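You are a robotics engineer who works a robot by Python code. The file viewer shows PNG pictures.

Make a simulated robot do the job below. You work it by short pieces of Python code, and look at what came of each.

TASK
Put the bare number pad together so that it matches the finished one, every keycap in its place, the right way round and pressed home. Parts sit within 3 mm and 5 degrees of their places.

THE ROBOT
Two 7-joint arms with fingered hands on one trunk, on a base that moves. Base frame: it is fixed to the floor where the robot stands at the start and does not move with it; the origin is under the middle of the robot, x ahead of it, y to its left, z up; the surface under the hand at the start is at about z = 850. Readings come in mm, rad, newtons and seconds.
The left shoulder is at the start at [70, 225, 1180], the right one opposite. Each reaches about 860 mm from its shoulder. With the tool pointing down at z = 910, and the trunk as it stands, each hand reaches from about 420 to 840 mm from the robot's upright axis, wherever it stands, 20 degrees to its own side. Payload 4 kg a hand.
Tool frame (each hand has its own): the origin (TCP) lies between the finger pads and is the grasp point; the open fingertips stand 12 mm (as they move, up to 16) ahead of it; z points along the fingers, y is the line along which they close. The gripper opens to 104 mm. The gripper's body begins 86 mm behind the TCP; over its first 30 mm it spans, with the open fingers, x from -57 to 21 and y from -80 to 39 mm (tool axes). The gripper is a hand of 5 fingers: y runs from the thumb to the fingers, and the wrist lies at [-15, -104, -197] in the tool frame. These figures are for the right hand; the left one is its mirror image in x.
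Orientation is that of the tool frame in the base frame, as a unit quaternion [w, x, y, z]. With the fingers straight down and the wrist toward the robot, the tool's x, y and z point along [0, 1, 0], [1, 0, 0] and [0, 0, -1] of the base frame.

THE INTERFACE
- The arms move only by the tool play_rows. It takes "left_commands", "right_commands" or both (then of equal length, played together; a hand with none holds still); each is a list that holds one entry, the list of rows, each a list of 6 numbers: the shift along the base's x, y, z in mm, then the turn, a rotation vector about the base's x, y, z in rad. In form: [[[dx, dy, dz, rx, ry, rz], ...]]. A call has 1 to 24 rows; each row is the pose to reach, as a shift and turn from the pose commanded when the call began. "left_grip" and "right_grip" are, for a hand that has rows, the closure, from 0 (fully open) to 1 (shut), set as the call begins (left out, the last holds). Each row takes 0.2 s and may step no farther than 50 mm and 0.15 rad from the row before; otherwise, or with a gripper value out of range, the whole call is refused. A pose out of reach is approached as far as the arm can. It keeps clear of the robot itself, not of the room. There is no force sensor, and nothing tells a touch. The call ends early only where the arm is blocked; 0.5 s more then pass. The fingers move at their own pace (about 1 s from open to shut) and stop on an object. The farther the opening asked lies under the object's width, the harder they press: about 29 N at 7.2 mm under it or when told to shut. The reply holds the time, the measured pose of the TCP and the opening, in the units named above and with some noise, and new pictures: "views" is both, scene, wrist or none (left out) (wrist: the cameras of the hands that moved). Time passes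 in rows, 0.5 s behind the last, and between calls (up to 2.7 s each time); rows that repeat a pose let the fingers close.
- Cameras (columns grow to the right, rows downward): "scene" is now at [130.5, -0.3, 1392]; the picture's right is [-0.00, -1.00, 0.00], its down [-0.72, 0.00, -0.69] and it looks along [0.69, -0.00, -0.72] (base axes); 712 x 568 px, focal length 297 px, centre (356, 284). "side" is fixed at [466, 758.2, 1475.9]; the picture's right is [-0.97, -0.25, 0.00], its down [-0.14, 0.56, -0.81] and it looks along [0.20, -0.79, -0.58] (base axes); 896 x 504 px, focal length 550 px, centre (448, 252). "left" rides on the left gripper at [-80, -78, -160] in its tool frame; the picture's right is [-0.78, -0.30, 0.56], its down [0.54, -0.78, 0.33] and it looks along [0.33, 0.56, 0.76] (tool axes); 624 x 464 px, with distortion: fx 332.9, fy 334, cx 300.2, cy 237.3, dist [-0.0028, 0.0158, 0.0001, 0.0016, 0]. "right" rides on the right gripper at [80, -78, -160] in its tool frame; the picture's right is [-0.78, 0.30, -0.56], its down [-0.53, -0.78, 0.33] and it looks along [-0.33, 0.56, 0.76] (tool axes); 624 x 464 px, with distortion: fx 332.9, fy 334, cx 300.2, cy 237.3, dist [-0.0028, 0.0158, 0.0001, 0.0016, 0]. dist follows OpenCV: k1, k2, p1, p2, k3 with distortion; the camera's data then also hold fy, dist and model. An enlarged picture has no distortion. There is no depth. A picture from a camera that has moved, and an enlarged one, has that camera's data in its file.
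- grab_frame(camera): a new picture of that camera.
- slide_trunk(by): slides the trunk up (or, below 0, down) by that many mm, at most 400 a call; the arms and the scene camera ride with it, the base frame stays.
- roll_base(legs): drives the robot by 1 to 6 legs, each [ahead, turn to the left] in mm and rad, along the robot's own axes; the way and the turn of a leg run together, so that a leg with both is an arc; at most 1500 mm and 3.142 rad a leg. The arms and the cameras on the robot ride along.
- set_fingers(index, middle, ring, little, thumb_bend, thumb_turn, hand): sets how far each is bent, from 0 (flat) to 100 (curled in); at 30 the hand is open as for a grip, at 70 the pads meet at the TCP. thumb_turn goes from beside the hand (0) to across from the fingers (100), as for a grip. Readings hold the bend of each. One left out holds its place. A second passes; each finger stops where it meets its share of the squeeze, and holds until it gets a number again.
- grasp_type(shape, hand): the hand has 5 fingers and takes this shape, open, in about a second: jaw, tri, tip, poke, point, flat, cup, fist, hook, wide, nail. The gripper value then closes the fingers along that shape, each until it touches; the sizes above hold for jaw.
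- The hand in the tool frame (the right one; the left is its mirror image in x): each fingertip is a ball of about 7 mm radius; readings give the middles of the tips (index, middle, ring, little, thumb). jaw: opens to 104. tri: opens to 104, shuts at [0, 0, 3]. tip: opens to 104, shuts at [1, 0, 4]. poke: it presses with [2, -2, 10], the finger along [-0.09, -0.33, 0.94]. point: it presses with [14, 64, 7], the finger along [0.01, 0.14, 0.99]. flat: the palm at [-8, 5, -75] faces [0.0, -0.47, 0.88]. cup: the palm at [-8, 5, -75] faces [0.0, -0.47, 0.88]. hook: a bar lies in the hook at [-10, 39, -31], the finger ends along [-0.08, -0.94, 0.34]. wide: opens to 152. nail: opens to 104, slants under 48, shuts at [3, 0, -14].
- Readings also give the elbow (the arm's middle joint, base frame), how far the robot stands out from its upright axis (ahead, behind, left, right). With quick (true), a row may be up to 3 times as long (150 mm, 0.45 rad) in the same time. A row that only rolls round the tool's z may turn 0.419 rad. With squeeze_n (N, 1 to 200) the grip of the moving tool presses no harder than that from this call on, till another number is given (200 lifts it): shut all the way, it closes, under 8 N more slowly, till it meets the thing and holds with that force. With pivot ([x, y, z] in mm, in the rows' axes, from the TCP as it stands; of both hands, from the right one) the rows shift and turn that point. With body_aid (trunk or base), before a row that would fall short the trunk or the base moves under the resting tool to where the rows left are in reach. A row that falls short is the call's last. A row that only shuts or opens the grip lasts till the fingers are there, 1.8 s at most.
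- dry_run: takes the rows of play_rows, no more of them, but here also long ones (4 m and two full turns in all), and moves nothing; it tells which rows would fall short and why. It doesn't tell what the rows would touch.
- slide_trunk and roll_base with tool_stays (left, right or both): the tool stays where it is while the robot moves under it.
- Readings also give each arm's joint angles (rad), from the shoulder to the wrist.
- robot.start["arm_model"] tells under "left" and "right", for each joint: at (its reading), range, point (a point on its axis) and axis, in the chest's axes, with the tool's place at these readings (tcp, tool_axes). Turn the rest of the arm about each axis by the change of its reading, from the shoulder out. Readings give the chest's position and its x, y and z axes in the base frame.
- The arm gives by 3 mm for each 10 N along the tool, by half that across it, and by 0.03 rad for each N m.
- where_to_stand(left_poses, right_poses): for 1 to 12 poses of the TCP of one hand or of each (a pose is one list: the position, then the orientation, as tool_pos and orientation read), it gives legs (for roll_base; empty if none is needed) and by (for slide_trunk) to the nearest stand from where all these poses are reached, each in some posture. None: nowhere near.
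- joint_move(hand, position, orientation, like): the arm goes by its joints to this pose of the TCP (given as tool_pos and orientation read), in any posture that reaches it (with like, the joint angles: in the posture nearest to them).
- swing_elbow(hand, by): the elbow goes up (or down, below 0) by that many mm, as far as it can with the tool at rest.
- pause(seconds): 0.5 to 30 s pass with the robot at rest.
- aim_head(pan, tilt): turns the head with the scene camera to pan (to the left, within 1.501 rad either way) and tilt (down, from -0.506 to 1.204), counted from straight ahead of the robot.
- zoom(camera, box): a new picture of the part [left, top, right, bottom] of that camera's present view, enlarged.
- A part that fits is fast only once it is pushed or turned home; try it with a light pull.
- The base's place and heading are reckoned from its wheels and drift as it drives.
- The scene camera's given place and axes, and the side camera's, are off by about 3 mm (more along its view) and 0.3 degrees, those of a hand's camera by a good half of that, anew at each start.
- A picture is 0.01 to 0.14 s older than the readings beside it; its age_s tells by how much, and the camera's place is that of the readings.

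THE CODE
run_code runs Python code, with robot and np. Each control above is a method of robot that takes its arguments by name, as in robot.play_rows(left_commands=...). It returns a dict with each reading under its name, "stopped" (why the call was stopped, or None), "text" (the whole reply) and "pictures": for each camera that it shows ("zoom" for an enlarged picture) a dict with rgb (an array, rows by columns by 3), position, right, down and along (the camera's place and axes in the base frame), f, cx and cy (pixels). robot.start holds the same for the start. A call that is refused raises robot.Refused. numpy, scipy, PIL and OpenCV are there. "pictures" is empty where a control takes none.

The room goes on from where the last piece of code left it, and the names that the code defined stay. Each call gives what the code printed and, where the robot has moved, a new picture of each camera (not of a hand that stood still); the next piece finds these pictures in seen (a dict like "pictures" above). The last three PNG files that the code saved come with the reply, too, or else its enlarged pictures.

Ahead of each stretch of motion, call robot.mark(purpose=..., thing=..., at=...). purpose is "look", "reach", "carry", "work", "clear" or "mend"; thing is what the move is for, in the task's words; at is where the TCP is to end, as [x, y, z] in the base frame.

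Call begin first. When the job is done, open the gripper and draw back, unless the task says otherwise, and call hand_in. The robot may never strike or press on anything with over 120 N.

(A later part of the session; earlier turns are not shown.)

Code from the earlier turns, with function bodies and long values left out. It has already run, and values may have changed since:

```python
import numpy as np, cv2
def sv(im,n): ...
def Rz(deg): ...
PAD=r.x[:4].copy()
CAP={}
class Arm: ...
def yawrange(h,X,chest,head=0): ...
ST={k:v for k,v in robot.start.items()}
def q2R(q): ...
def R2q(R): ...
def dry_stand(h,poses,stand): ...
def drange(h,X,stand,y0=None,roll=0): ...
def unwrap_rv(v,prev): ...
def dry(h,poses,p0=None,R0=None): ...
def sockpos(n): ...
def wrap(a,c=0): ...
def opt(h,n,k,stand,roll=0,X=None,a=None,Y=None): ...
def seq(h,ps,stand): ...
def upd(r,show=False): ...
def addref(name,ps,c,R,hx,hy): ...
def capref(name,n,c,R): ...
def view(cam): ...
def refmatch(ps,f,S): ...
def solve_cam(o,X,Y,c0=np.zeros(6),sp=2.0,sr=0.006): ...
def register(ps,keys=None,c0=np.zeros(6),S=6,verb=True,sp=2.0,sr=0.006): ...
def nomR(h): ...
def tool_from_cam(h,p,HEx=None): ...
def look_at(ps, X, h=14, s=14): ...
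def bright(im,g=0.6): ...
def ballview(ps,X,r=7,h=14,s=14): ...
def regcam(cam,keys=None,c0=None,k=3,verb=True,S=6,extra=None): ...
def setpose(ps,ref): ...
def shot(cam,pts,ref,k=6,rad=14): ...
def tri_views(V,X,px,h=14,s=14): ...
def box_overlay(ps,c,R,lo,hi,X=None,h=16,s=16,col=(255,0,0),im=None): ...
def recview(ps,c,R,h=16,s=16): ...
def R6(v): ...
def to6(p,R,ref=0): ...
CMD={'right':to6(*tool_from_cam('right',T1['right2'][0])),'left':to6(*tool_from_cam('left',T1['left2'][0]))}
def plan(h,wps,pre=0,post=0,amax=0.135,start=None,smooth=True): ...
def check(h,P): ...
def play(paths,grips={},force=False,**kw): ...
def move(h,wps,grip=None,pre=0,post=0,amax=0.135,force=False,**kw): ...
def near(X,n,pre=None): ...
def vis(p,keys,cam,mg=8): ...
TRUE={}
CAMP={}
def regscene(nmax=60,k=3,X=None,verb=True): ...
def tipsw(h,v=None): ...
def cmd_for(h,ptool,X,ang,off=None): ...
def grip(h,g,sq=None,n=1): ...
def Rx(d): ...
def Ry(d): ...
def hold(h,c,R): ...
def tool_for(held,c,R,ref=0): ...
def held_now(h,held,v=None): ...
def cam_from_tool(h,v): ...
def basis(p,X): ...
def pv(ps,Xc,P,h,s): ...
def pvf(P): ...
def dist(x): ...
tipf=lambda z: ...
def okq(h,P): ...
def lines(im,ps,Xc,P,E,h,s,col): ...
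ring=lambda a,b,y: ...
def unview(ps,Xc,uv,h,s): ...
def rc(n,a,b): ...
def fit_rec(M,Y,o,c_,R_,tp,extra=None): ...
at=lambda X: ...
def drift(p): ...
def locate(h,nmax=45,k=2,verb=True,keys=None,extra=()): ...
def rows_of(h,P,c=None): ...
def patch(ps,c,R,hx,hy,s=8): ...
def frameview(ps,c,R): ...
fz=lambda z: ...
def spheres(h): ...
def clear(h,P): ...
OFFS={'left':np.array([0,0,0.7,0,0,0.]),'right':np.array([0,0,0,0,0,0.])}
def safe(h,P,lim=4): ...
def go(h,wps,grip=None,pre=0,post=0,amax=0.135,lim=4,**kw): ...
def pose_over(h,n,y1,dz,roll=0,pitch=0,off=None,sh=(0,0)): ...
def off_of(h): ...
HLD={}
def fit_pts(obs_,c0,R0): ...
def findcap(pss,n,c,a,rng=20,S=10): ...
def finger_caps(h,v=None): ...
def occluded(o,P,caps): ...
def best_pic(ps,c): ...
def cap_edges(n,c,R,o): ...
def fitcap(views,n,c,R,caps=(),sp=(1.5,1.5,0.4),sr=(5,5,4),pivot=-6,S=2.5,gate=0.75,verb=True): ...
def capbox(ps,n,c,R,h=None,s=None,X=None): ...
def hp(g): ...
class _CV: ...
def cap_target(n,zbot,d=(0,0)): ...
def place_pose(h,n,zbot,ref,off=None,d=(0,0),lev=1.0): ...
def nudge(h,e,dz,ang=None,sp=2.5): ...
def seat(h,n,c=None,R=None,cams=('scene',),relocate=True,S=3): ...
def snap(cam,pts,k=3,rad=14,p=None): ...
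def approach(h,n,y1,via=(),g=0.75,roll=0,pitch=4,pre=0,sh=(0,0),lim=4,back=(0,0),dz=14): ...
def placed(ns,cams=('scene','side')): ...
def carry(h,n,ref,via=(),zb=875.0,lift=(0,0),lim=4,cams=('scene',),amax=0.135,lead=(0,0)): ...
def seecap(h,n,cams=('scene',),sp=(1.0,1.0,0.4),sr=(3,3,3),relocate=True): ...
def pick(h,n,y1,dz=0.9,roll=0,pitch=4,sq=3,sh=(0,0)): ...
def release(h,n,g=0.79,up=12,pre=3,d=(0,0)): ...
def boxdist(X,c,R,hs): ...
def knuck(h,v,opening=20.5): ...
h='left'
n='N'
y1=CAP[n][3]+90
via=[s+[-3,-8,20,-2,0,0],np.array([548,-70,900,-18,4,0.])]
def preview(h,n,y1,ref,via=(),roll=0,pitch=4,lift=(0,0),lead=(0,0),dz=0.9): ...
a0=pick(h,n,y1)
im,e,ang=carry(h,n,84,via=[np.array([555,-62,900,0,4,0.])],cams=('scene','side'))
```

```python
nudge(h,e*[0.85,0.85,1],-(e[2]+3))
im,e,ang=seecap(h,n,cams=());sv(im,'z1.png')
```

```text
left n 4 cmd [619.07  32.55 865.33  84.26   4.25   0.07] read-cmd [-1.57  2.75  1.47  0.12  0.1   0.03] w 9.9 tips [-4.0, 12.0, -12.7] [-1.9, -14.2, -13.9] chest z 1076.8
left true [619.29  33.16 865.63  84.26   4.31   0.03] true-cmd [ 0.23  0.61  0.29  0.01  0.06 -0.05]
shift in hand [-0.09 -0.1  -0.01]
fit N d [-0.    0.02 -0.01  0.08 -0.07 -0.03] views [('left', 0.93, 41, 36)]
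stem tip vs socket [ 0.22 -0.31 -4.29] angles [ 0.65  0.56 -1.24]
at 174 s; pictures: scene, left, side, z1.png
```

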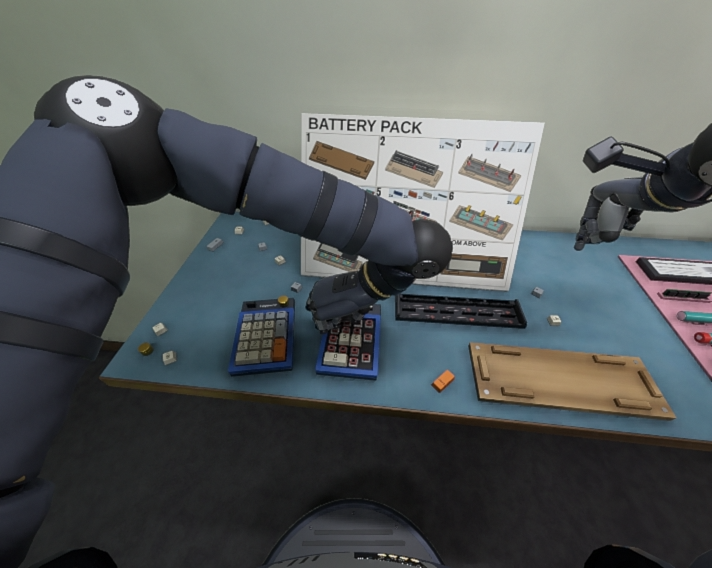

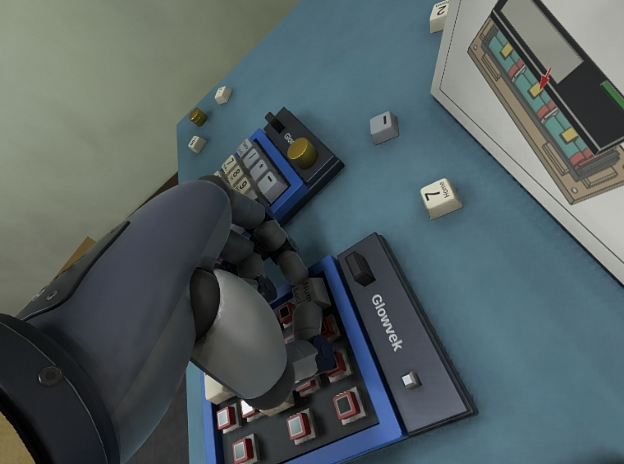

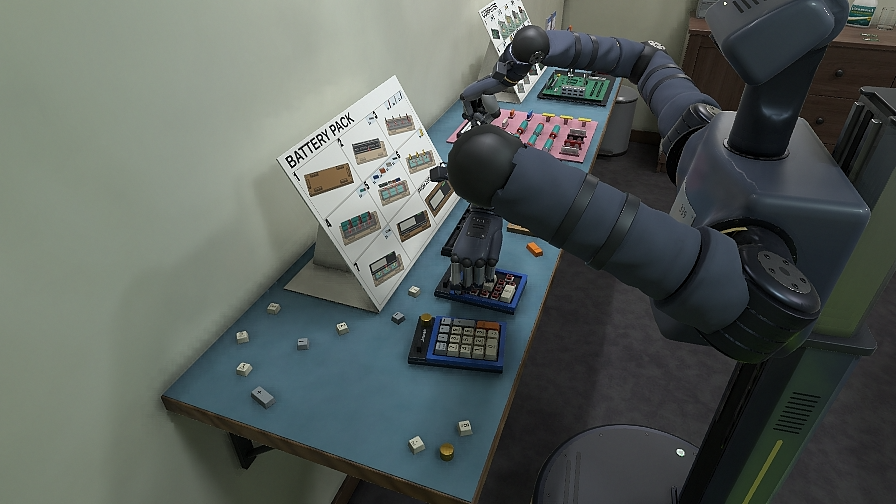

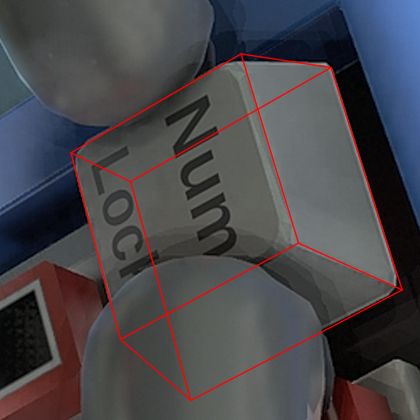

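```python
h='left';n='/';y1=CAP[n][3]
s=CMD[h]+[0,0,12,0,0,0]
for roll in (0,-5,-10,-15):
    w=pose_over(h,n,y1,14,roll,4)
    via=[s+[0,10,25,-5,0,0],np.array([690,190,925,40,4,roll/2]),np.array([790,235,905,25,4,roll])]
    P=plan(h,[(v,40) for v in via]+[(w+[0,0,16,0,0,0],40),(w,9)],start=s);print(roll,clear(h,P),check(h,P),len(P))
    g,w2,P2=preview(h,n,y1,-6,via=[np.array([760,215,912,12,4,roll]),np.array([670,150,912,3,4,roll])],roll=roll,lift=(-6,4),lead=(6,12));print('  ',clear(h,P2),check(h,np.vstack([P,P2])))
```

```text
0 {'poster': (26, 'cam', 13), 'wall': (96, 'pip', 13), 'table': (9, 'pip2', 13)} True 14
   {'poster': (25, 'cam', 0), 'wall': (95, 'pip', 0), 'table': (6, 'pip2', 0)} True
-5 {'poster': (36, 'cam', 13), 'wall': (97, 'pip', 13), 'table': (8, 'pip2', 13)} True 14
   {'poster': (35, 'cam', 0), 'wall': (97, 'pip', 0), 'table': (5, 'pip2', 0)} True
-10 {'poster': (47, 'cam', 13), 'wall': (98, 'pip', 13), 'table': (6, 'pip2', 13)} True 14
   {'poster': (45, 'cam', 0), 'wall': (98, 'pip', 0), 'table': (4, 'pip2', 0)} True
-15 {'poster': (58, 'cam', 13), 'wall': (99, 'pip', 13), 'table': (4, 'pip3', 13)} True 14
   {'poster': (57, 'cam', 0), 'wall': (99, 'pip', 0), 'table': (1, 'pip3', 0)} True
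at 174 s; pictures: scene, side
```

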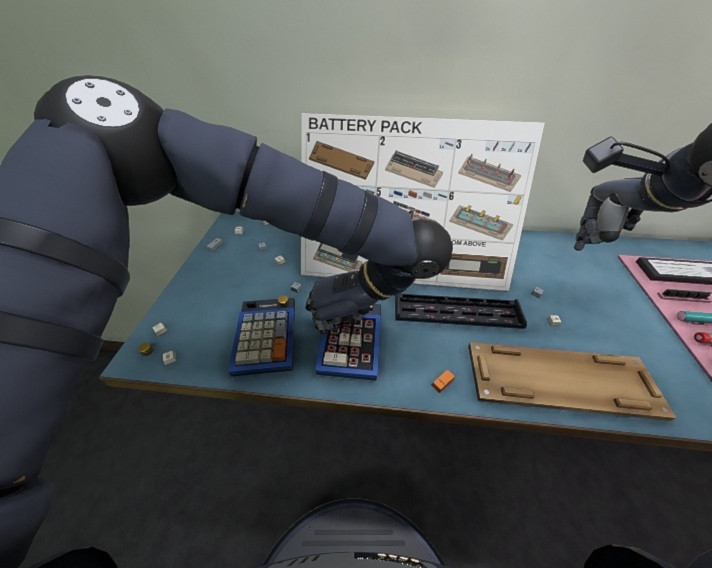

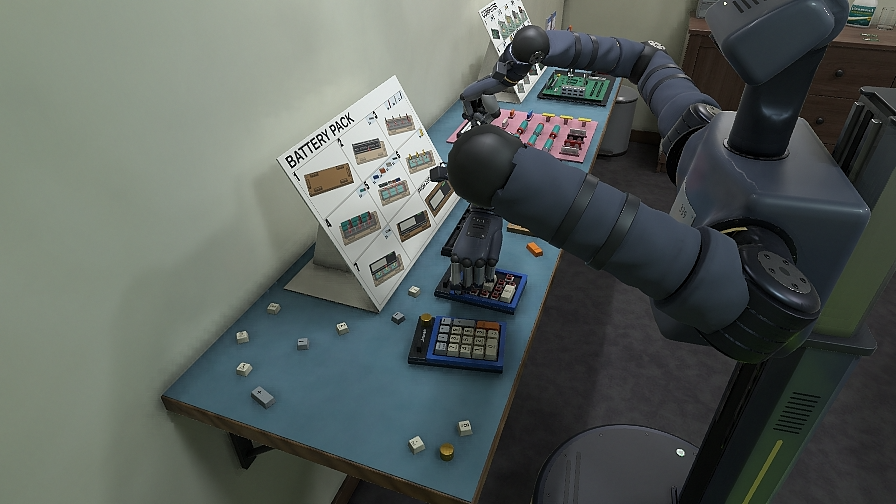

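```python
via=[s+[0,10,25,-5,0,0],np.array([690,180,925,45,4,0]),np.array([790,215,905,27,4,0])]
release(h,'N')
im=approach(h,n,y1,via=via);sv(im,'z1.png');sv(placed('6N'),'z2.png')
```

```text
left n 5 cmd [619.07  32.55 877.33  84.26   4.25   0.07] read-cmd [-1.67  1.55 -0.83  0.23  0.1   0.02] w 23.0 tips [-1.7, 17.6, -14.4] [-2.6, -18.8, -14.7] chest z 1076.9
left n 13 cmd [842.89 213.42 858.73  22.08   4.     0.1 ] read-cmd [-1.39  2.78  0.97  0.44  0.01  0.09] w 25.6 tips [-2.1, 20.0, -14.3] [-2.0, -20.9, -15.1] chest z 1075.3
left true [842.88 214.02 858.71  22.17   4.04   0.21] true-cmd [-0.01  0.59 -0.02  0.09  0.04  0.11]
fit / d [-0.02  0.08 -0.    0.02 -0.   -0.26] views [('left', 0.97, 54, 43)]
balls [array([21.42,  1.17, 15.3 ]), array([-19.44,   1.2 ,  13.22])]
fit 6 d [ 0.01 -0.04 -0.15 -0.2  -0.05 -0.01] views [('scene', 0.92, 50, 47)]
  seat 6 [-0. -0.] z 876.45 ang [-0.2  -0.05 -0.01]
fit N d [ 0.    0.12  0.17 -0.09 -0.01 -0.01] views [('scene', 0.92, 50, 49)]
  seat N [-0.    0.13] z 876.77 ang [-0.09 -0.01 -0.01]
at 179 s; pictures: scene, left, side, z1.png, z2.png
```

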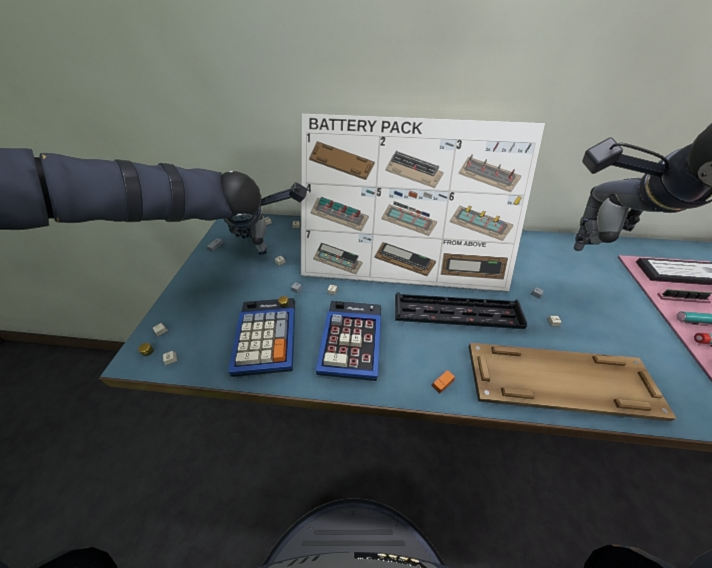

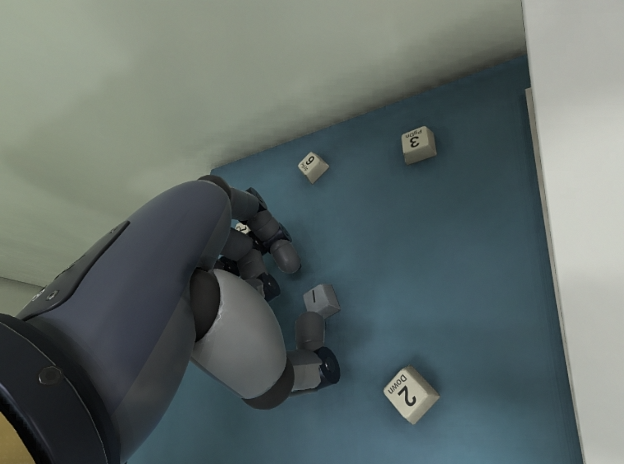

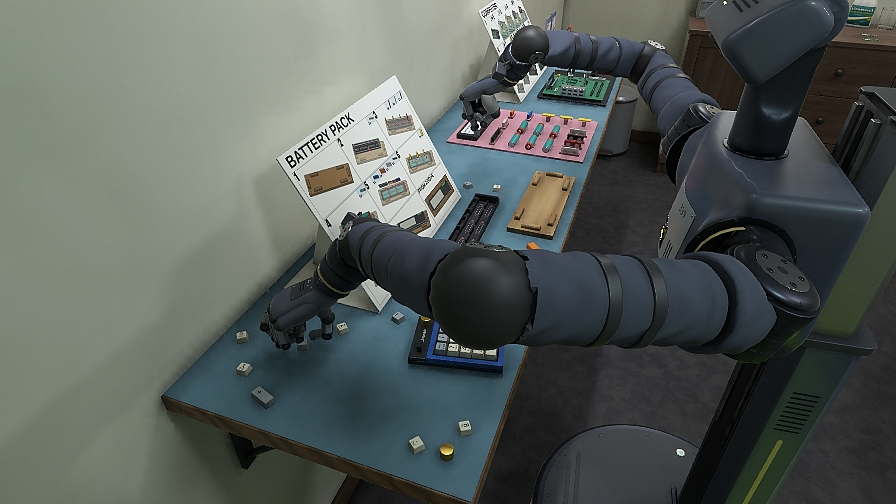

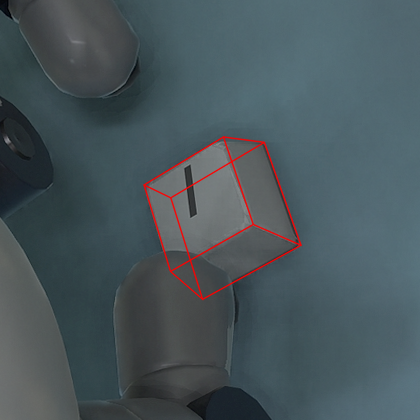

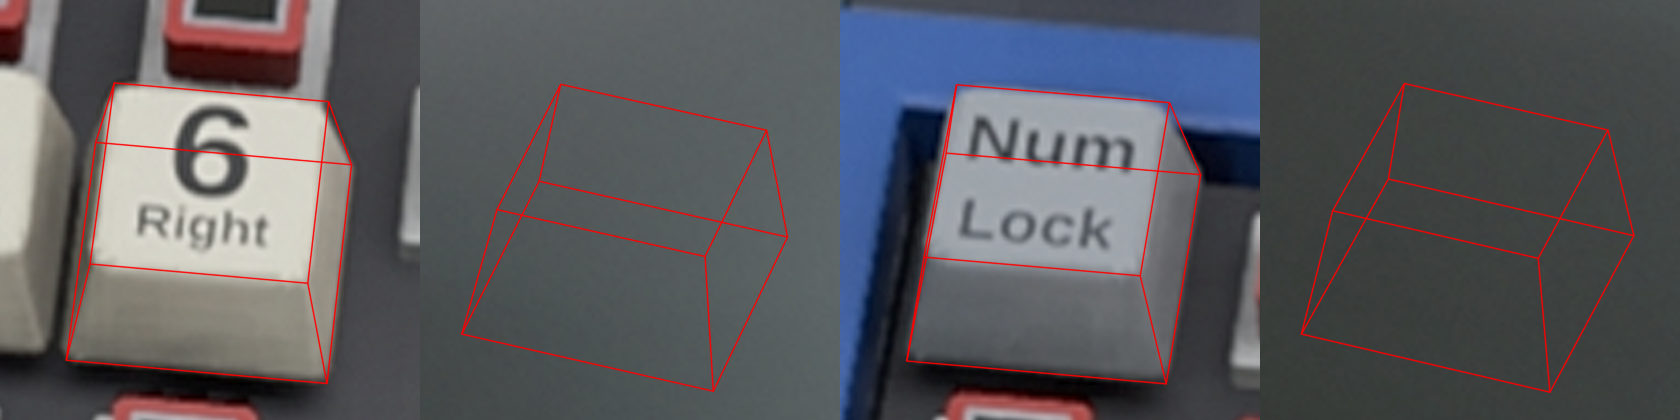

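```python
for k in '6N': capref('K'+k,k,cap_target(k,865.5),Rz(PAD[3]))
h='right';n='*';y1=CAP[n][3]-90
w=pose_over(h,n,y1,14,0,4)
P=plan(h,[(w+[0,0,16,0,0,0],40),(w,9)]);print(w,clear(h,P),check(h,P),len(P))
g,w2,P2=preview(h,n,y1,-96,via=[np.array([670,-325,905,-50,4,0.]),np.array([625,-180,915,-72,4,0.])],lift=(-5,0),lead=(0,-12));print(g,w2,clear(h,P2),check(h,np.vstack([P,P2])),len(P2))
SpL,SrL,nmL=spheres('left');XL=CMD['left'][:3]+SpL@R6(CMD['left']).T
SpR,SrR,nmR=spheres('right')
def gap(P):
    best=(1e9,)
    for v in P:
        X=v[:3]+SpR@R6(v).T;D=np.linalg.norm(X[:,None]-XL[None],axis=2)-SrR[:,None]-SrL[None];i,j=np.unravel_index(D.argmin(),D.shape)
        if D[i,j]<best[0]: best=(D[i,j],nmR[i],nmL[j],v.round())
    return best
print(gap(P2),ST['left_elbow'],XL[14])
```

```text
[ 702.   -366.74  858.68  -43.85    4.      0.  ] {'poster': (48, 'thm', 5), 'wall': (176, 'pip', 3), 'table': (9, 'pip2', 5)} True 6
[ 702.   -366.74  845.58  -43.85    4.      0.  ] [615.03  -9.68 873.04 -96.08   4.     0.  ] {'poster': (46, 'thm', 0), 'wall': (176, 'pip', 0), 'table': (6, 'pip2', 0)} True 17
(np.float64(19.51119216460826), 'cam', 'cam', array([615., -10., 865., -96.,   4.,   0.])) [525.2, 388.1, 1160.0] [ 728.51  182.84 1048.02]
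at 179 s; pictures: scene, side
```

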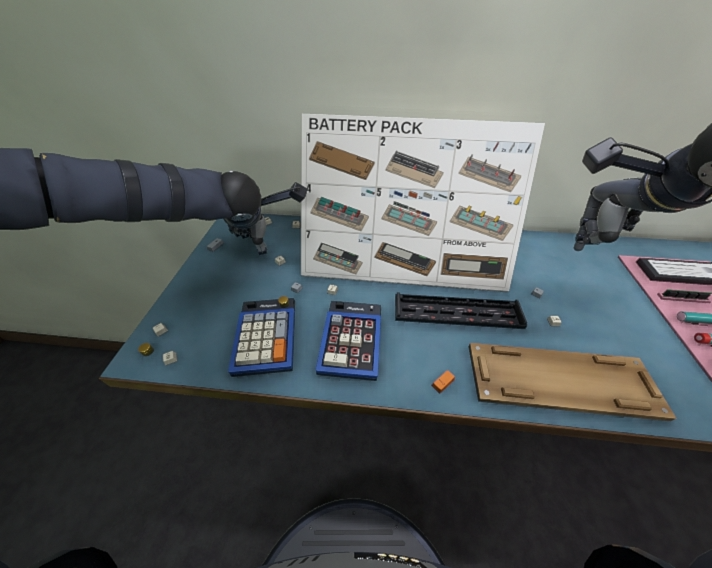

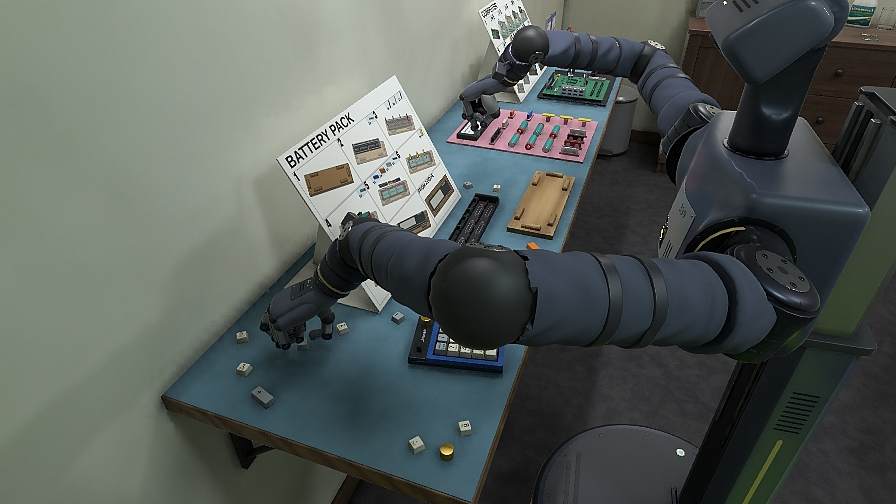

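```python
robot.mark(purpose='reach',thing='keycap *',at=[702,-367,846])
r=upd(robot.grasp_type(shape='nail',hand='right'));print(r['right_fingertips'])
im=approach(h,n,y1);sv(im,'z1.png')
```

```text
[[0.1, 55.0, 4.5], [-9.0, -4.0, -47.3], [-25.3, -6.8, -55.7], [-36.9, -8.8, -61.6], [-0.3, -56.9, 3.7]]
right n 6 cmd [ 702.   -366.74  858.68  -43.85    4.      0.  ] read-cmd [-0.1   0.04  0.82  0.06 -0.13 -0.28] w 30.2 tips [2.8, 21.2, -13.7] [2.4, -23.6, -15.8] chest z 1075.1
right true [ 702.78 -366.42  857.44  -43.83    3.79   -0.25] true-cmd [ 0.78  0.32 -1.24  0.02 -0.21 -0.25]
fit * d [-0.07 -0.02 -0.   -0.    0.03  0.07] views [('right', 0.95, 56, 51)]
balls [array([  0.34, -23.06,  13.96]), array([-0.07, 21.78, 13.1 ])]
at 181 s; pictures: scene, right, side, z1.png
```

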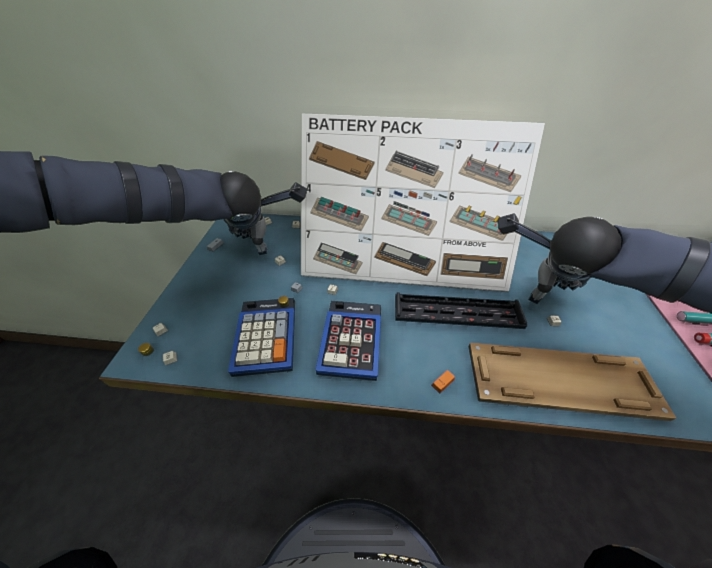

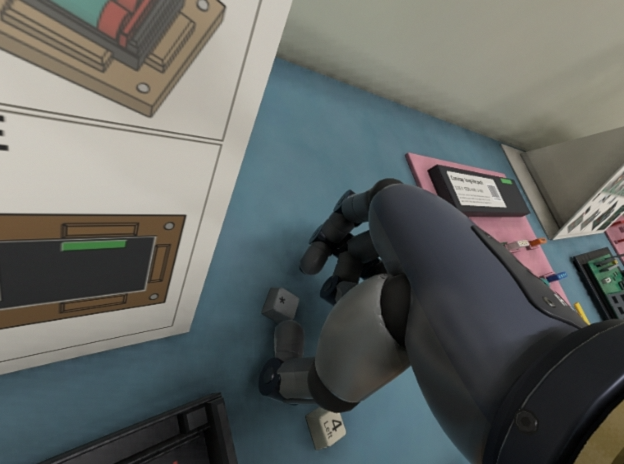

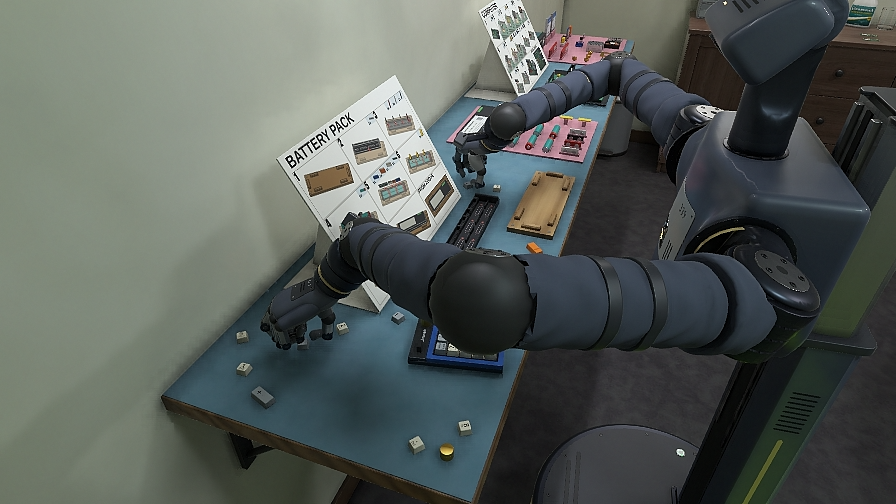

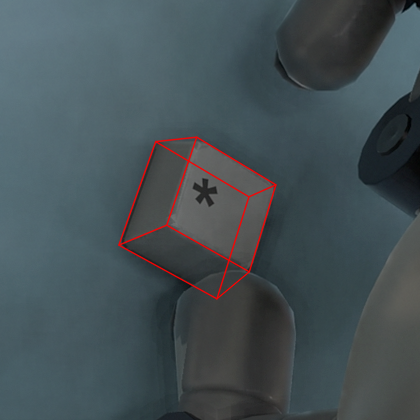

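```python
a0=pick(h,n,y1);sv(a0,'z1.png')
```

```text
right n 3 cmd [ 701.22 -367.06  846.81  -43.86    4.21    0.25] read-cmd [-0.32 -1.04  0.99 -0.05  0.09 -0.09] w 26.3 tips [2.3, 19.2, -14.0] [1.9, -20.6, -15.8] chest z 1075.1
right n 1 cmd [ 701.22 -367.06  846.81  -43.86    4.21    0.25] read-cmd [-0.62 -0.44  1.69 -0.05  0.09 -0.09] w 9.6 tips [2.6, 11.3, -12.8] [2.9, -15.2, -14.8] chest z 1075.1
no features
right true [ 701.36 -367.9   848.05  -43.75    4.24    0.17] true-cmd [ 0.13 -0.85  1.24  0.11  0.03 -0.08]
fit * d [-1.22 -0.55  0.03  0.15  0.18  1.67] views [('right', 0.92, 39, 38)]
balls [array([ -1.18, -12.52,   3.13]), array([-0.16, 14.03,  3.1 ])]
held [  3.42  -1.45 -10.64]
at 184 s; pictures: scene, right, side, z1.png
```

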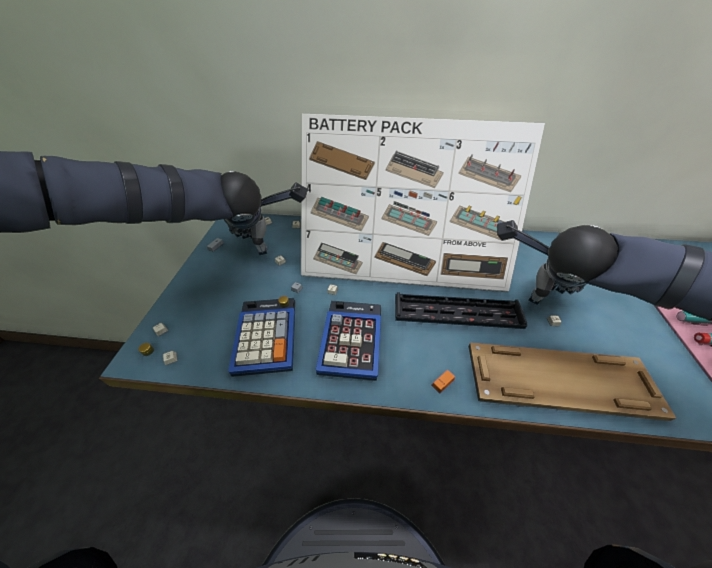

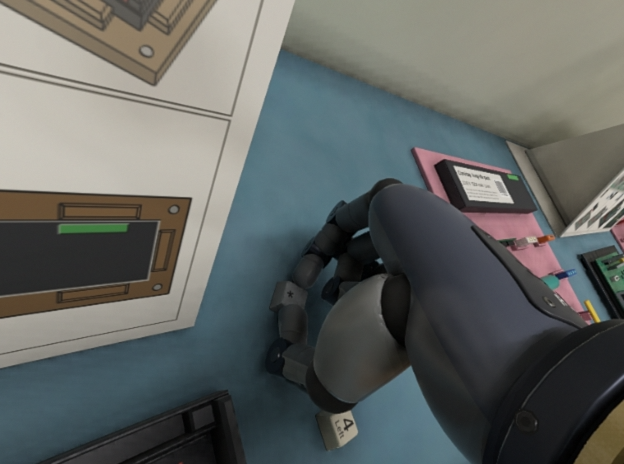

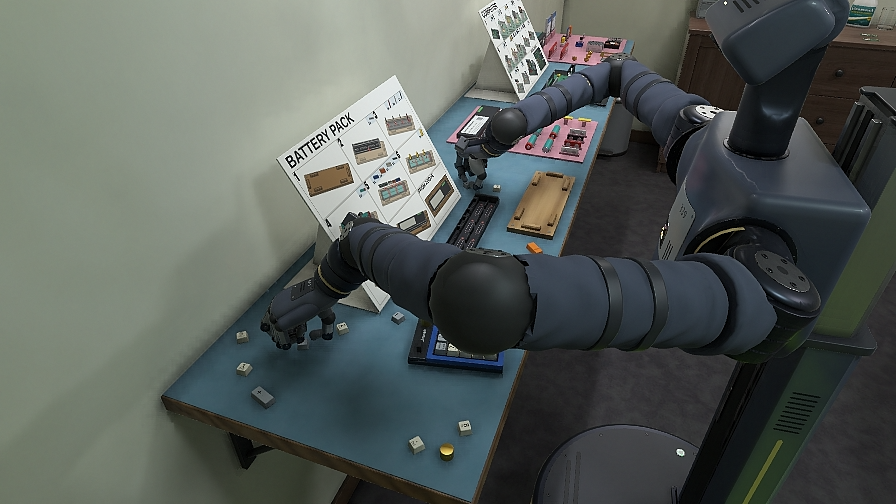

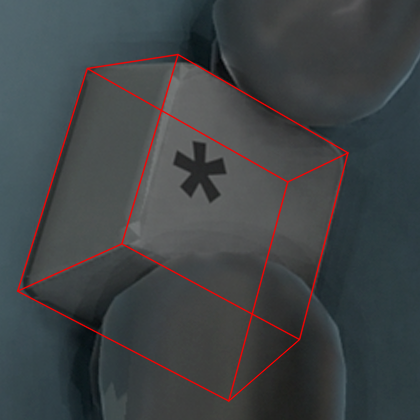

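```python
p0=dict(CAMP[h][0]);d=np.array([0.15,0.6,-1.5]);p0['position']=np.array(p0['position'])+d;T_=TRUE[h]+[*d,0,0,0]
c=CAP[n][:3].copy();R=Rz(CAP[n][3]);ps=shot(h,[c],p0,5,16)
out=fitcap({h:ps},n,c,R,finger_caps(h,T_),(1.5,1.5,0.2),(1.5,1.5,3),S=3.5,gate=0.7)
TRUE[h]=T_;CAMP[h]=[p0];c,R=out;HLD[h]=hold(h,c,R);print('balls',[R.T@(t-c) for t in tipsw(h)],HLD[h][0])
sv(np.hstack([capbox(ps,n,c,R)]+[ballview(ps,t,7,15,14) for t in tipsw(h)]),'z1.png')
```

```text
fit * d [-0.02  0.6  -0.02  0.14  0.37  1.32] views [('right', 0.92, 40, 38)]
balls [array([ -1.81, -13.37,   1.67]), array([-0.95, 13.19,  1.64])] [  4.12  -2.19 -12.15]
at 184 s; pictures: z1.png
```

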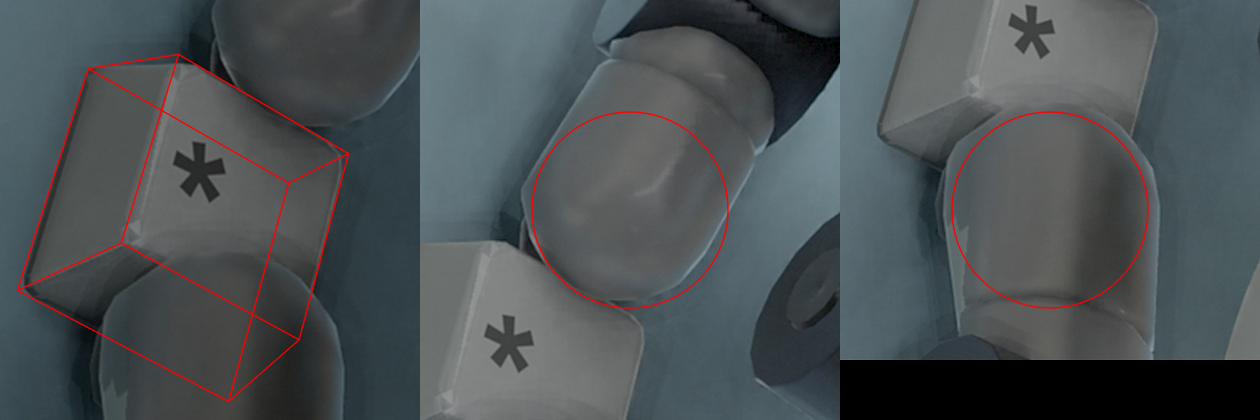

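```python
OFFS['right']=np.array([0.3,0,0,0,0,0.])
im,e,ang=carry(h,n,-96,via=[np.array([675,-335,905,-50,4,0.]),np.array([625,-180,915,-72,4,0.])],lift=(-5,0),lead=(0,-12),cams=('scene','side'));sv(im,'z1.png')
```

```text
right n 15 cmd [613.91 -10.15 874.02 -97.33   4.38   0.54] read-cmd [-0.01 -0.65  2.08 -0.03 -0.04 -0.14] w 8.3 tips [3.2, 10.9, -11.9] [3.0, -14.7, -13.5] chest z 1075.0
right true [616.02 -11.55 874.13 -97.42   4.3    0.22] true-cmd [ 2.11 -1.4   0.11 -0.1  -0.08 -0.31]
shift in hand [ 1.07  0.67 -0.21]
fit * d [ 0.   -0.04  0.   -0.11  0.27 -0.2 ] views [('right', 0.86, 40, 29)]
stem tip vs socket [ 2.42 -0.61  3.62] angles [-0.13  3.63 -0.93]
at 187 s; pictures: scene, right, side, z1.png
```

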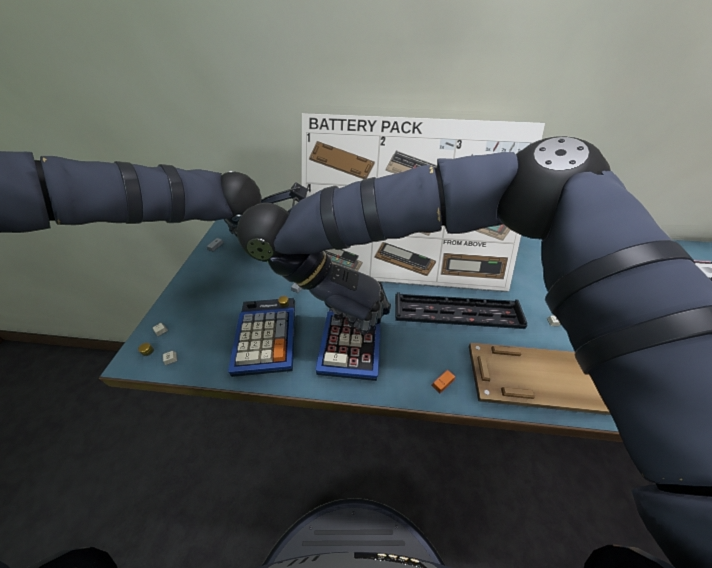

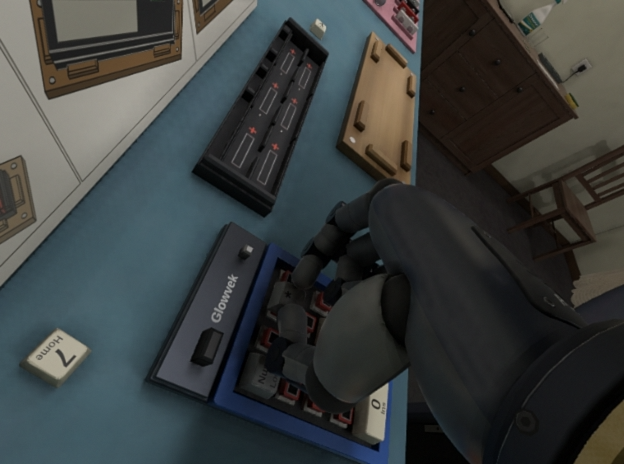

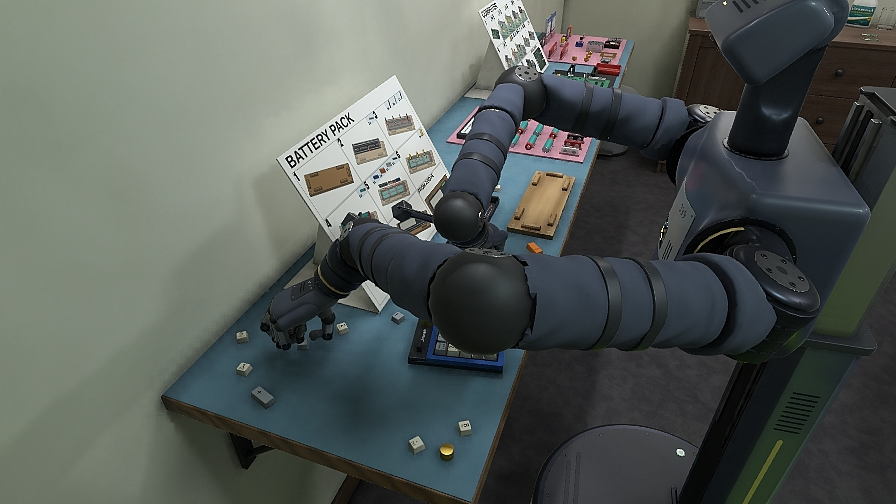

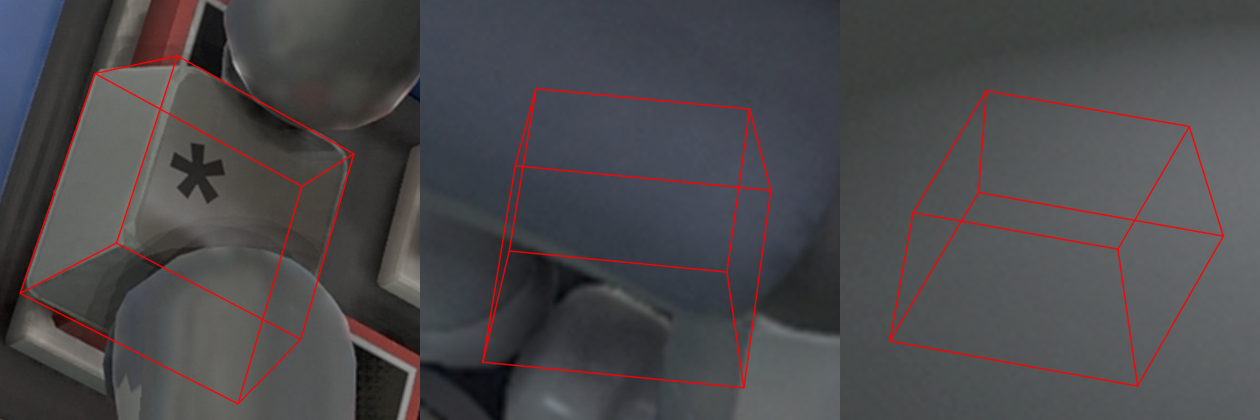

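```python
s=CMD[h].copy();d=-(Rz(PAD[3])@np.array([e[0],e[1],0]))*0.9;w=s+[d[0],d[1],0,0.8,0,0]
move(h,[(w+[0,0,-1,0,0,0],2),(w+[0,0,-(e[2]+2),0,0,0],2.5)])
im,e,ang=seecap(h,n,cams=());sv(im,'z1.png')
```

```text
right n 4 cmd [611.8   -9.38 868.4  -96.53   4.38   0.54] read-cmd [-0.1   1.78 -0.9   0.09 -0.05 -0.06] w 8.3 tips [3.2, 10.9, -11.9] [3.0, -14.7, -13.5] chest z 1075.1
right true [613.61  -9.36 868.1  -96.58   4.3    0.31] true-cmd [ 1.81  0.02 -0.3  -0.05 -0.08 -0.22]
shift in hand [-0.34 -0.3  -0.08]
fit * d [-0.02 -0.02 -0.09 -0.06 -0.57 -0.26] views [('right', 0.86, 39, 35)]
stem tip vs socket [ 0.49  1.03 -2.55] angles [-0.31 -2.58 -0.86]
at 188 s; pictures: scene, right, side, z1.png
```

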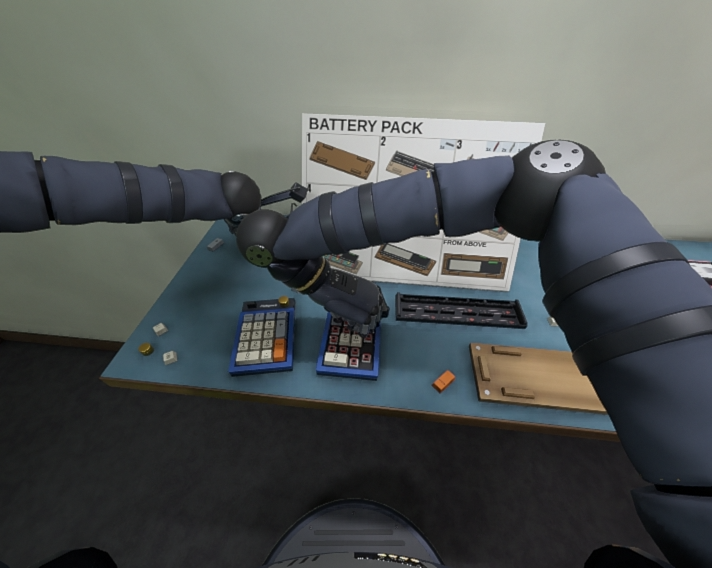

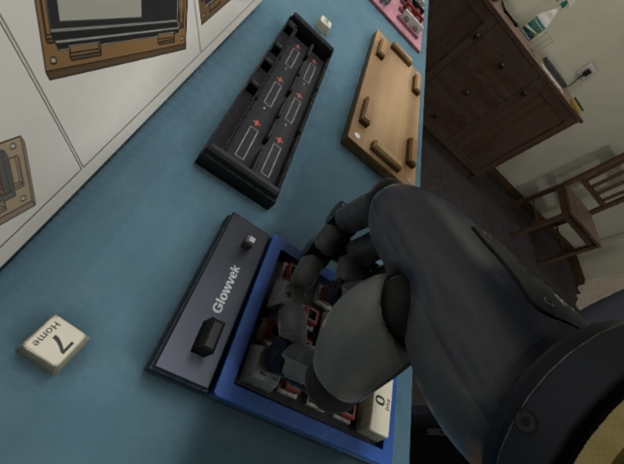

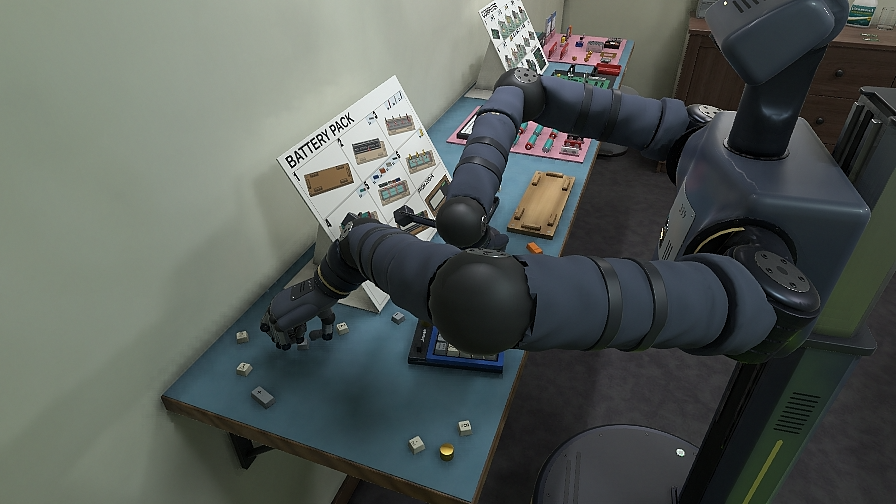

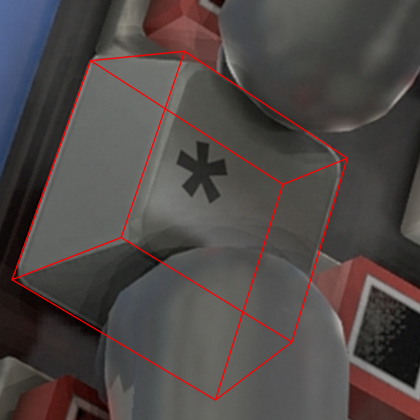

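```python
ps=shot('right',[np.array([640,-320,855.]),],CAMP['right'][0],5,70)
im=patch(ps,np.array([640,-330,848.]),np.eye(3),80,70,5);sv(bright(im),'z1.png')
im,_=look_at(ps,np.array([640,-320,855.]),60,7);sv(bright(im),'z2.png')
p=CAMP['right'][0]
def ray(p,u,v):
    d=np.array(p['along'])+np.array(p['right'])*(u-p['cx'])/p['f']+np.array(p['down'])*(v-p['cy'])/p.get('fy',p['f']);return d/np.linalg.norm(d)
def onz(p,u,v,z):
    d=ray(p,u,v);o=np.array(p['position']);return o+d*(z-o[2])/d[2]
q=setpose([view('scene')],CAMP['scene'][0])[0]
for z in (848,860,868): print(z,onz(q,526,322,z),onz(q,517,301,z),onz(q,526,328,z))
```

```text
848 [ 634.52 -314.03  848.  ] [ 684.62 -316.26  848.  ] [ 621.28 -308.81  848.  ]
860 [ 625.78 -305.55  860.  ] [ 674.52 -307.72  860.  ] [ 612.9  -300.48  860.  ]
868 [ 619.95 -299.91  868.  ] [ 667.78 -302.03  868.  ] [ 607.31 -294.92  868.  ]
at 188 s; pictures: z1.png, z2.png
```

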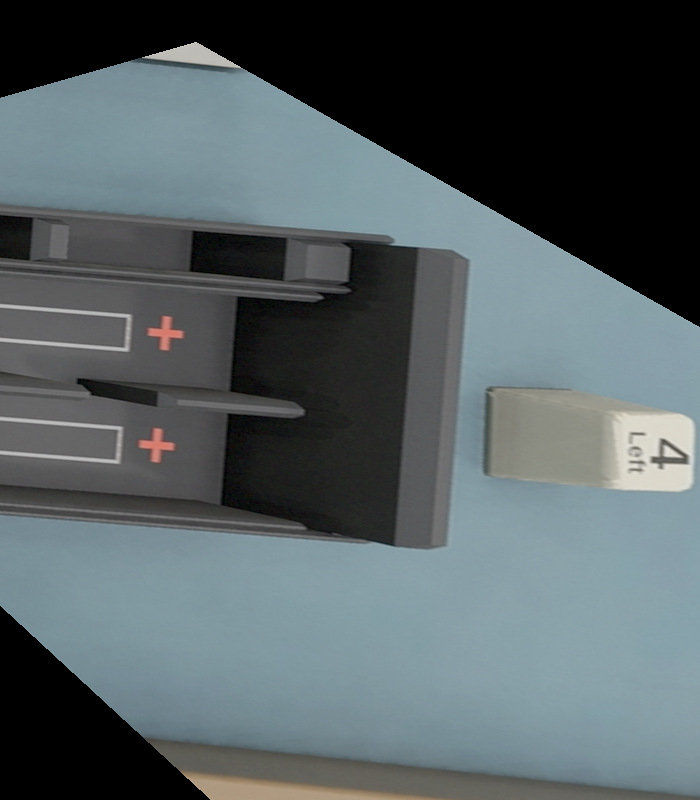

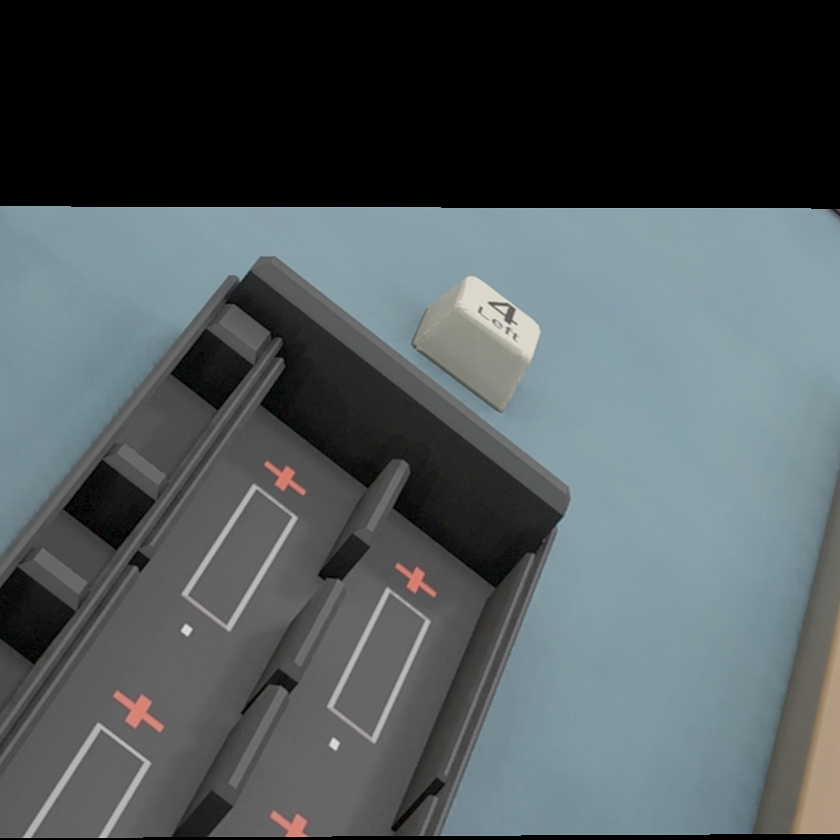

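```python
h='right';release(h,'*');n='4';y1=CAP[n][3]
OFFS['right']=np.array([0.8,0,-0.5,0,0,-0.2])
s=CMD[h].copy()
im=approach(h,n,y1,via=[s+[2,-20,22,0,0,0],np.array([631,-335,902,-92,4,0.])]);sv(im,'z1.png');sv(placed('*',('scene',)),'z2.png')
```

```text
right n 5 cmd [611.8   -9.38 880.4  -96.53   4.38   0.54] read-cmd [-0.3   0.38  0.1  -0.02  0.08 -0.28] w 23.9 tips [1.4, 18.7, -13.1] [3.1, -20.1, -15.6] chest z 1075.1
right n 13 cmd [ 629.61 -366.56  859.19  -91.69    4.      0.2 ] read-cmd [-0.31 -1.14  0.91  0.21 -0.1  -0.61] w 25.7 tips [1.1, 21.4, -13.0] [2.6, -21.3, -14.8] chest z 1074.8
right true [ 629.91 -367.92  857.27  -91.63    3.82   -0.24] true-cmd [ 0.3  -1.36 -1.92  0.06 -0.18 -0.44]
fit 4 d [ 0.07 -0.05 -0.   -0.01 -0.01 -0.36] views [('right', 0.98, 53, 41)]
balls [array([24.34, -2.58, 13.12]), array([-18.39,  -1.12,  12.06])]
fit * d [ 0.   -0.2  -0.27 -0.35 -0.01  0.62] views [('scene', 0.87, 50, 49)]
  seat * [ 0.   -0.14] z 876.33 ang [-0.35 -0.01  0.62]
at 194 s; pictures: scene, right, side, z1.png, z2.png
```

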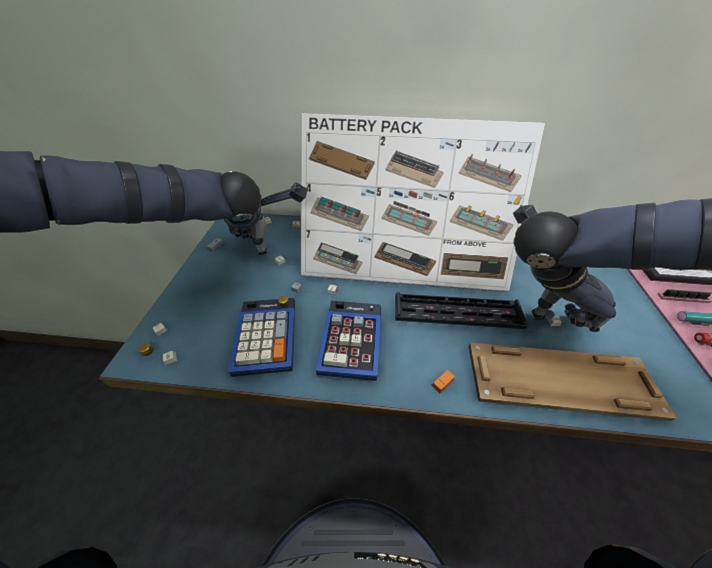

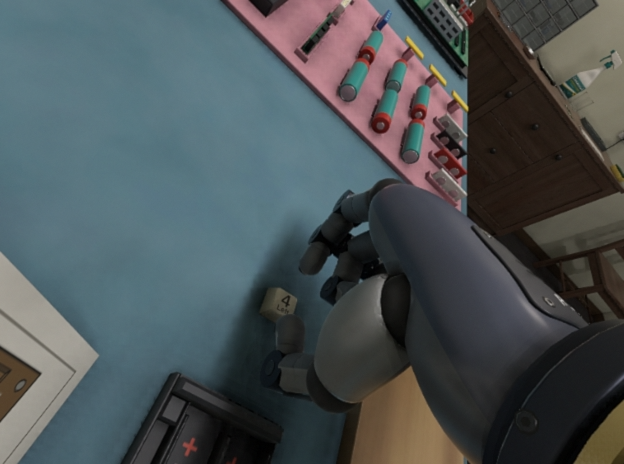

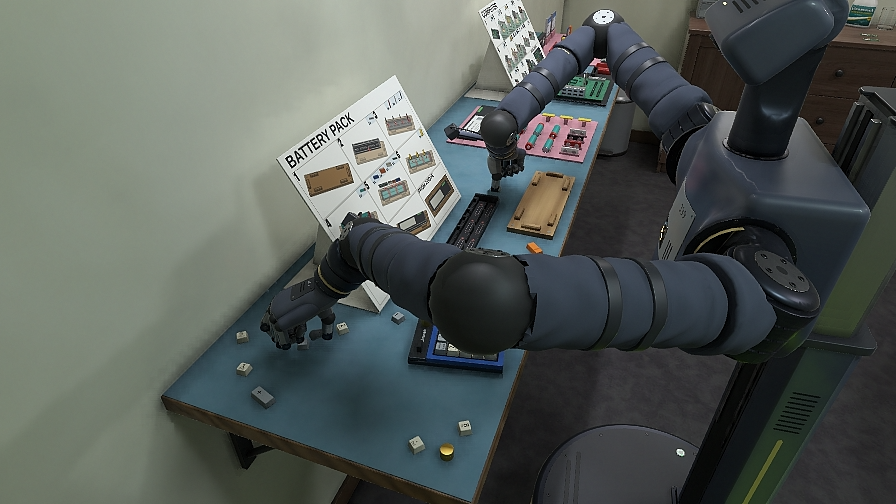

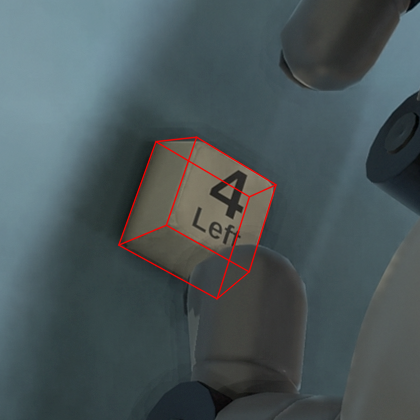

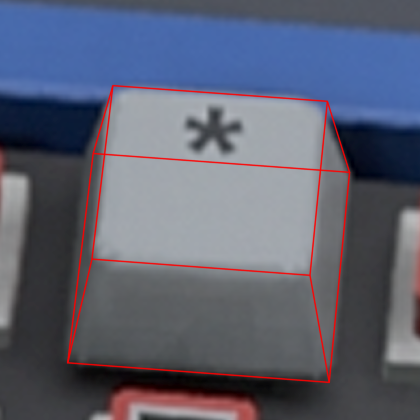

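```python
capref('K*','*',cap_target('*',865.5),Rz(PAD[3]))
regscene(40,X=CAP['4'][:3]);T=tipsw(h);ps=shot('scene',[CAP['4'][:3]+[0,0,8]],CAMP['scene'][0],6,40)
pr=shot(h,T,CAMP[h][0],5,16)
sv(np.vstack([np.hstack([ballview(ps,t,7,15,14) for t in T]+[capbox(ps,'4',CAP['4'][:3],Rz(CAP['4'][3]))]),np.hstack([ballview(pr,t,7,15,14) for t in T]+[im])]),'z1.png');print(T)
```

```text
reg n=39 in=39 med=0.03 [-0.83 -2.33  2.62] [-0.18  0.25 -0.07] out: []
[array([ 630.48, -388.43,  871.66]), array([ 633.2 , -345.77,  870.61])]
at 194 s; pictures: z1.png
```

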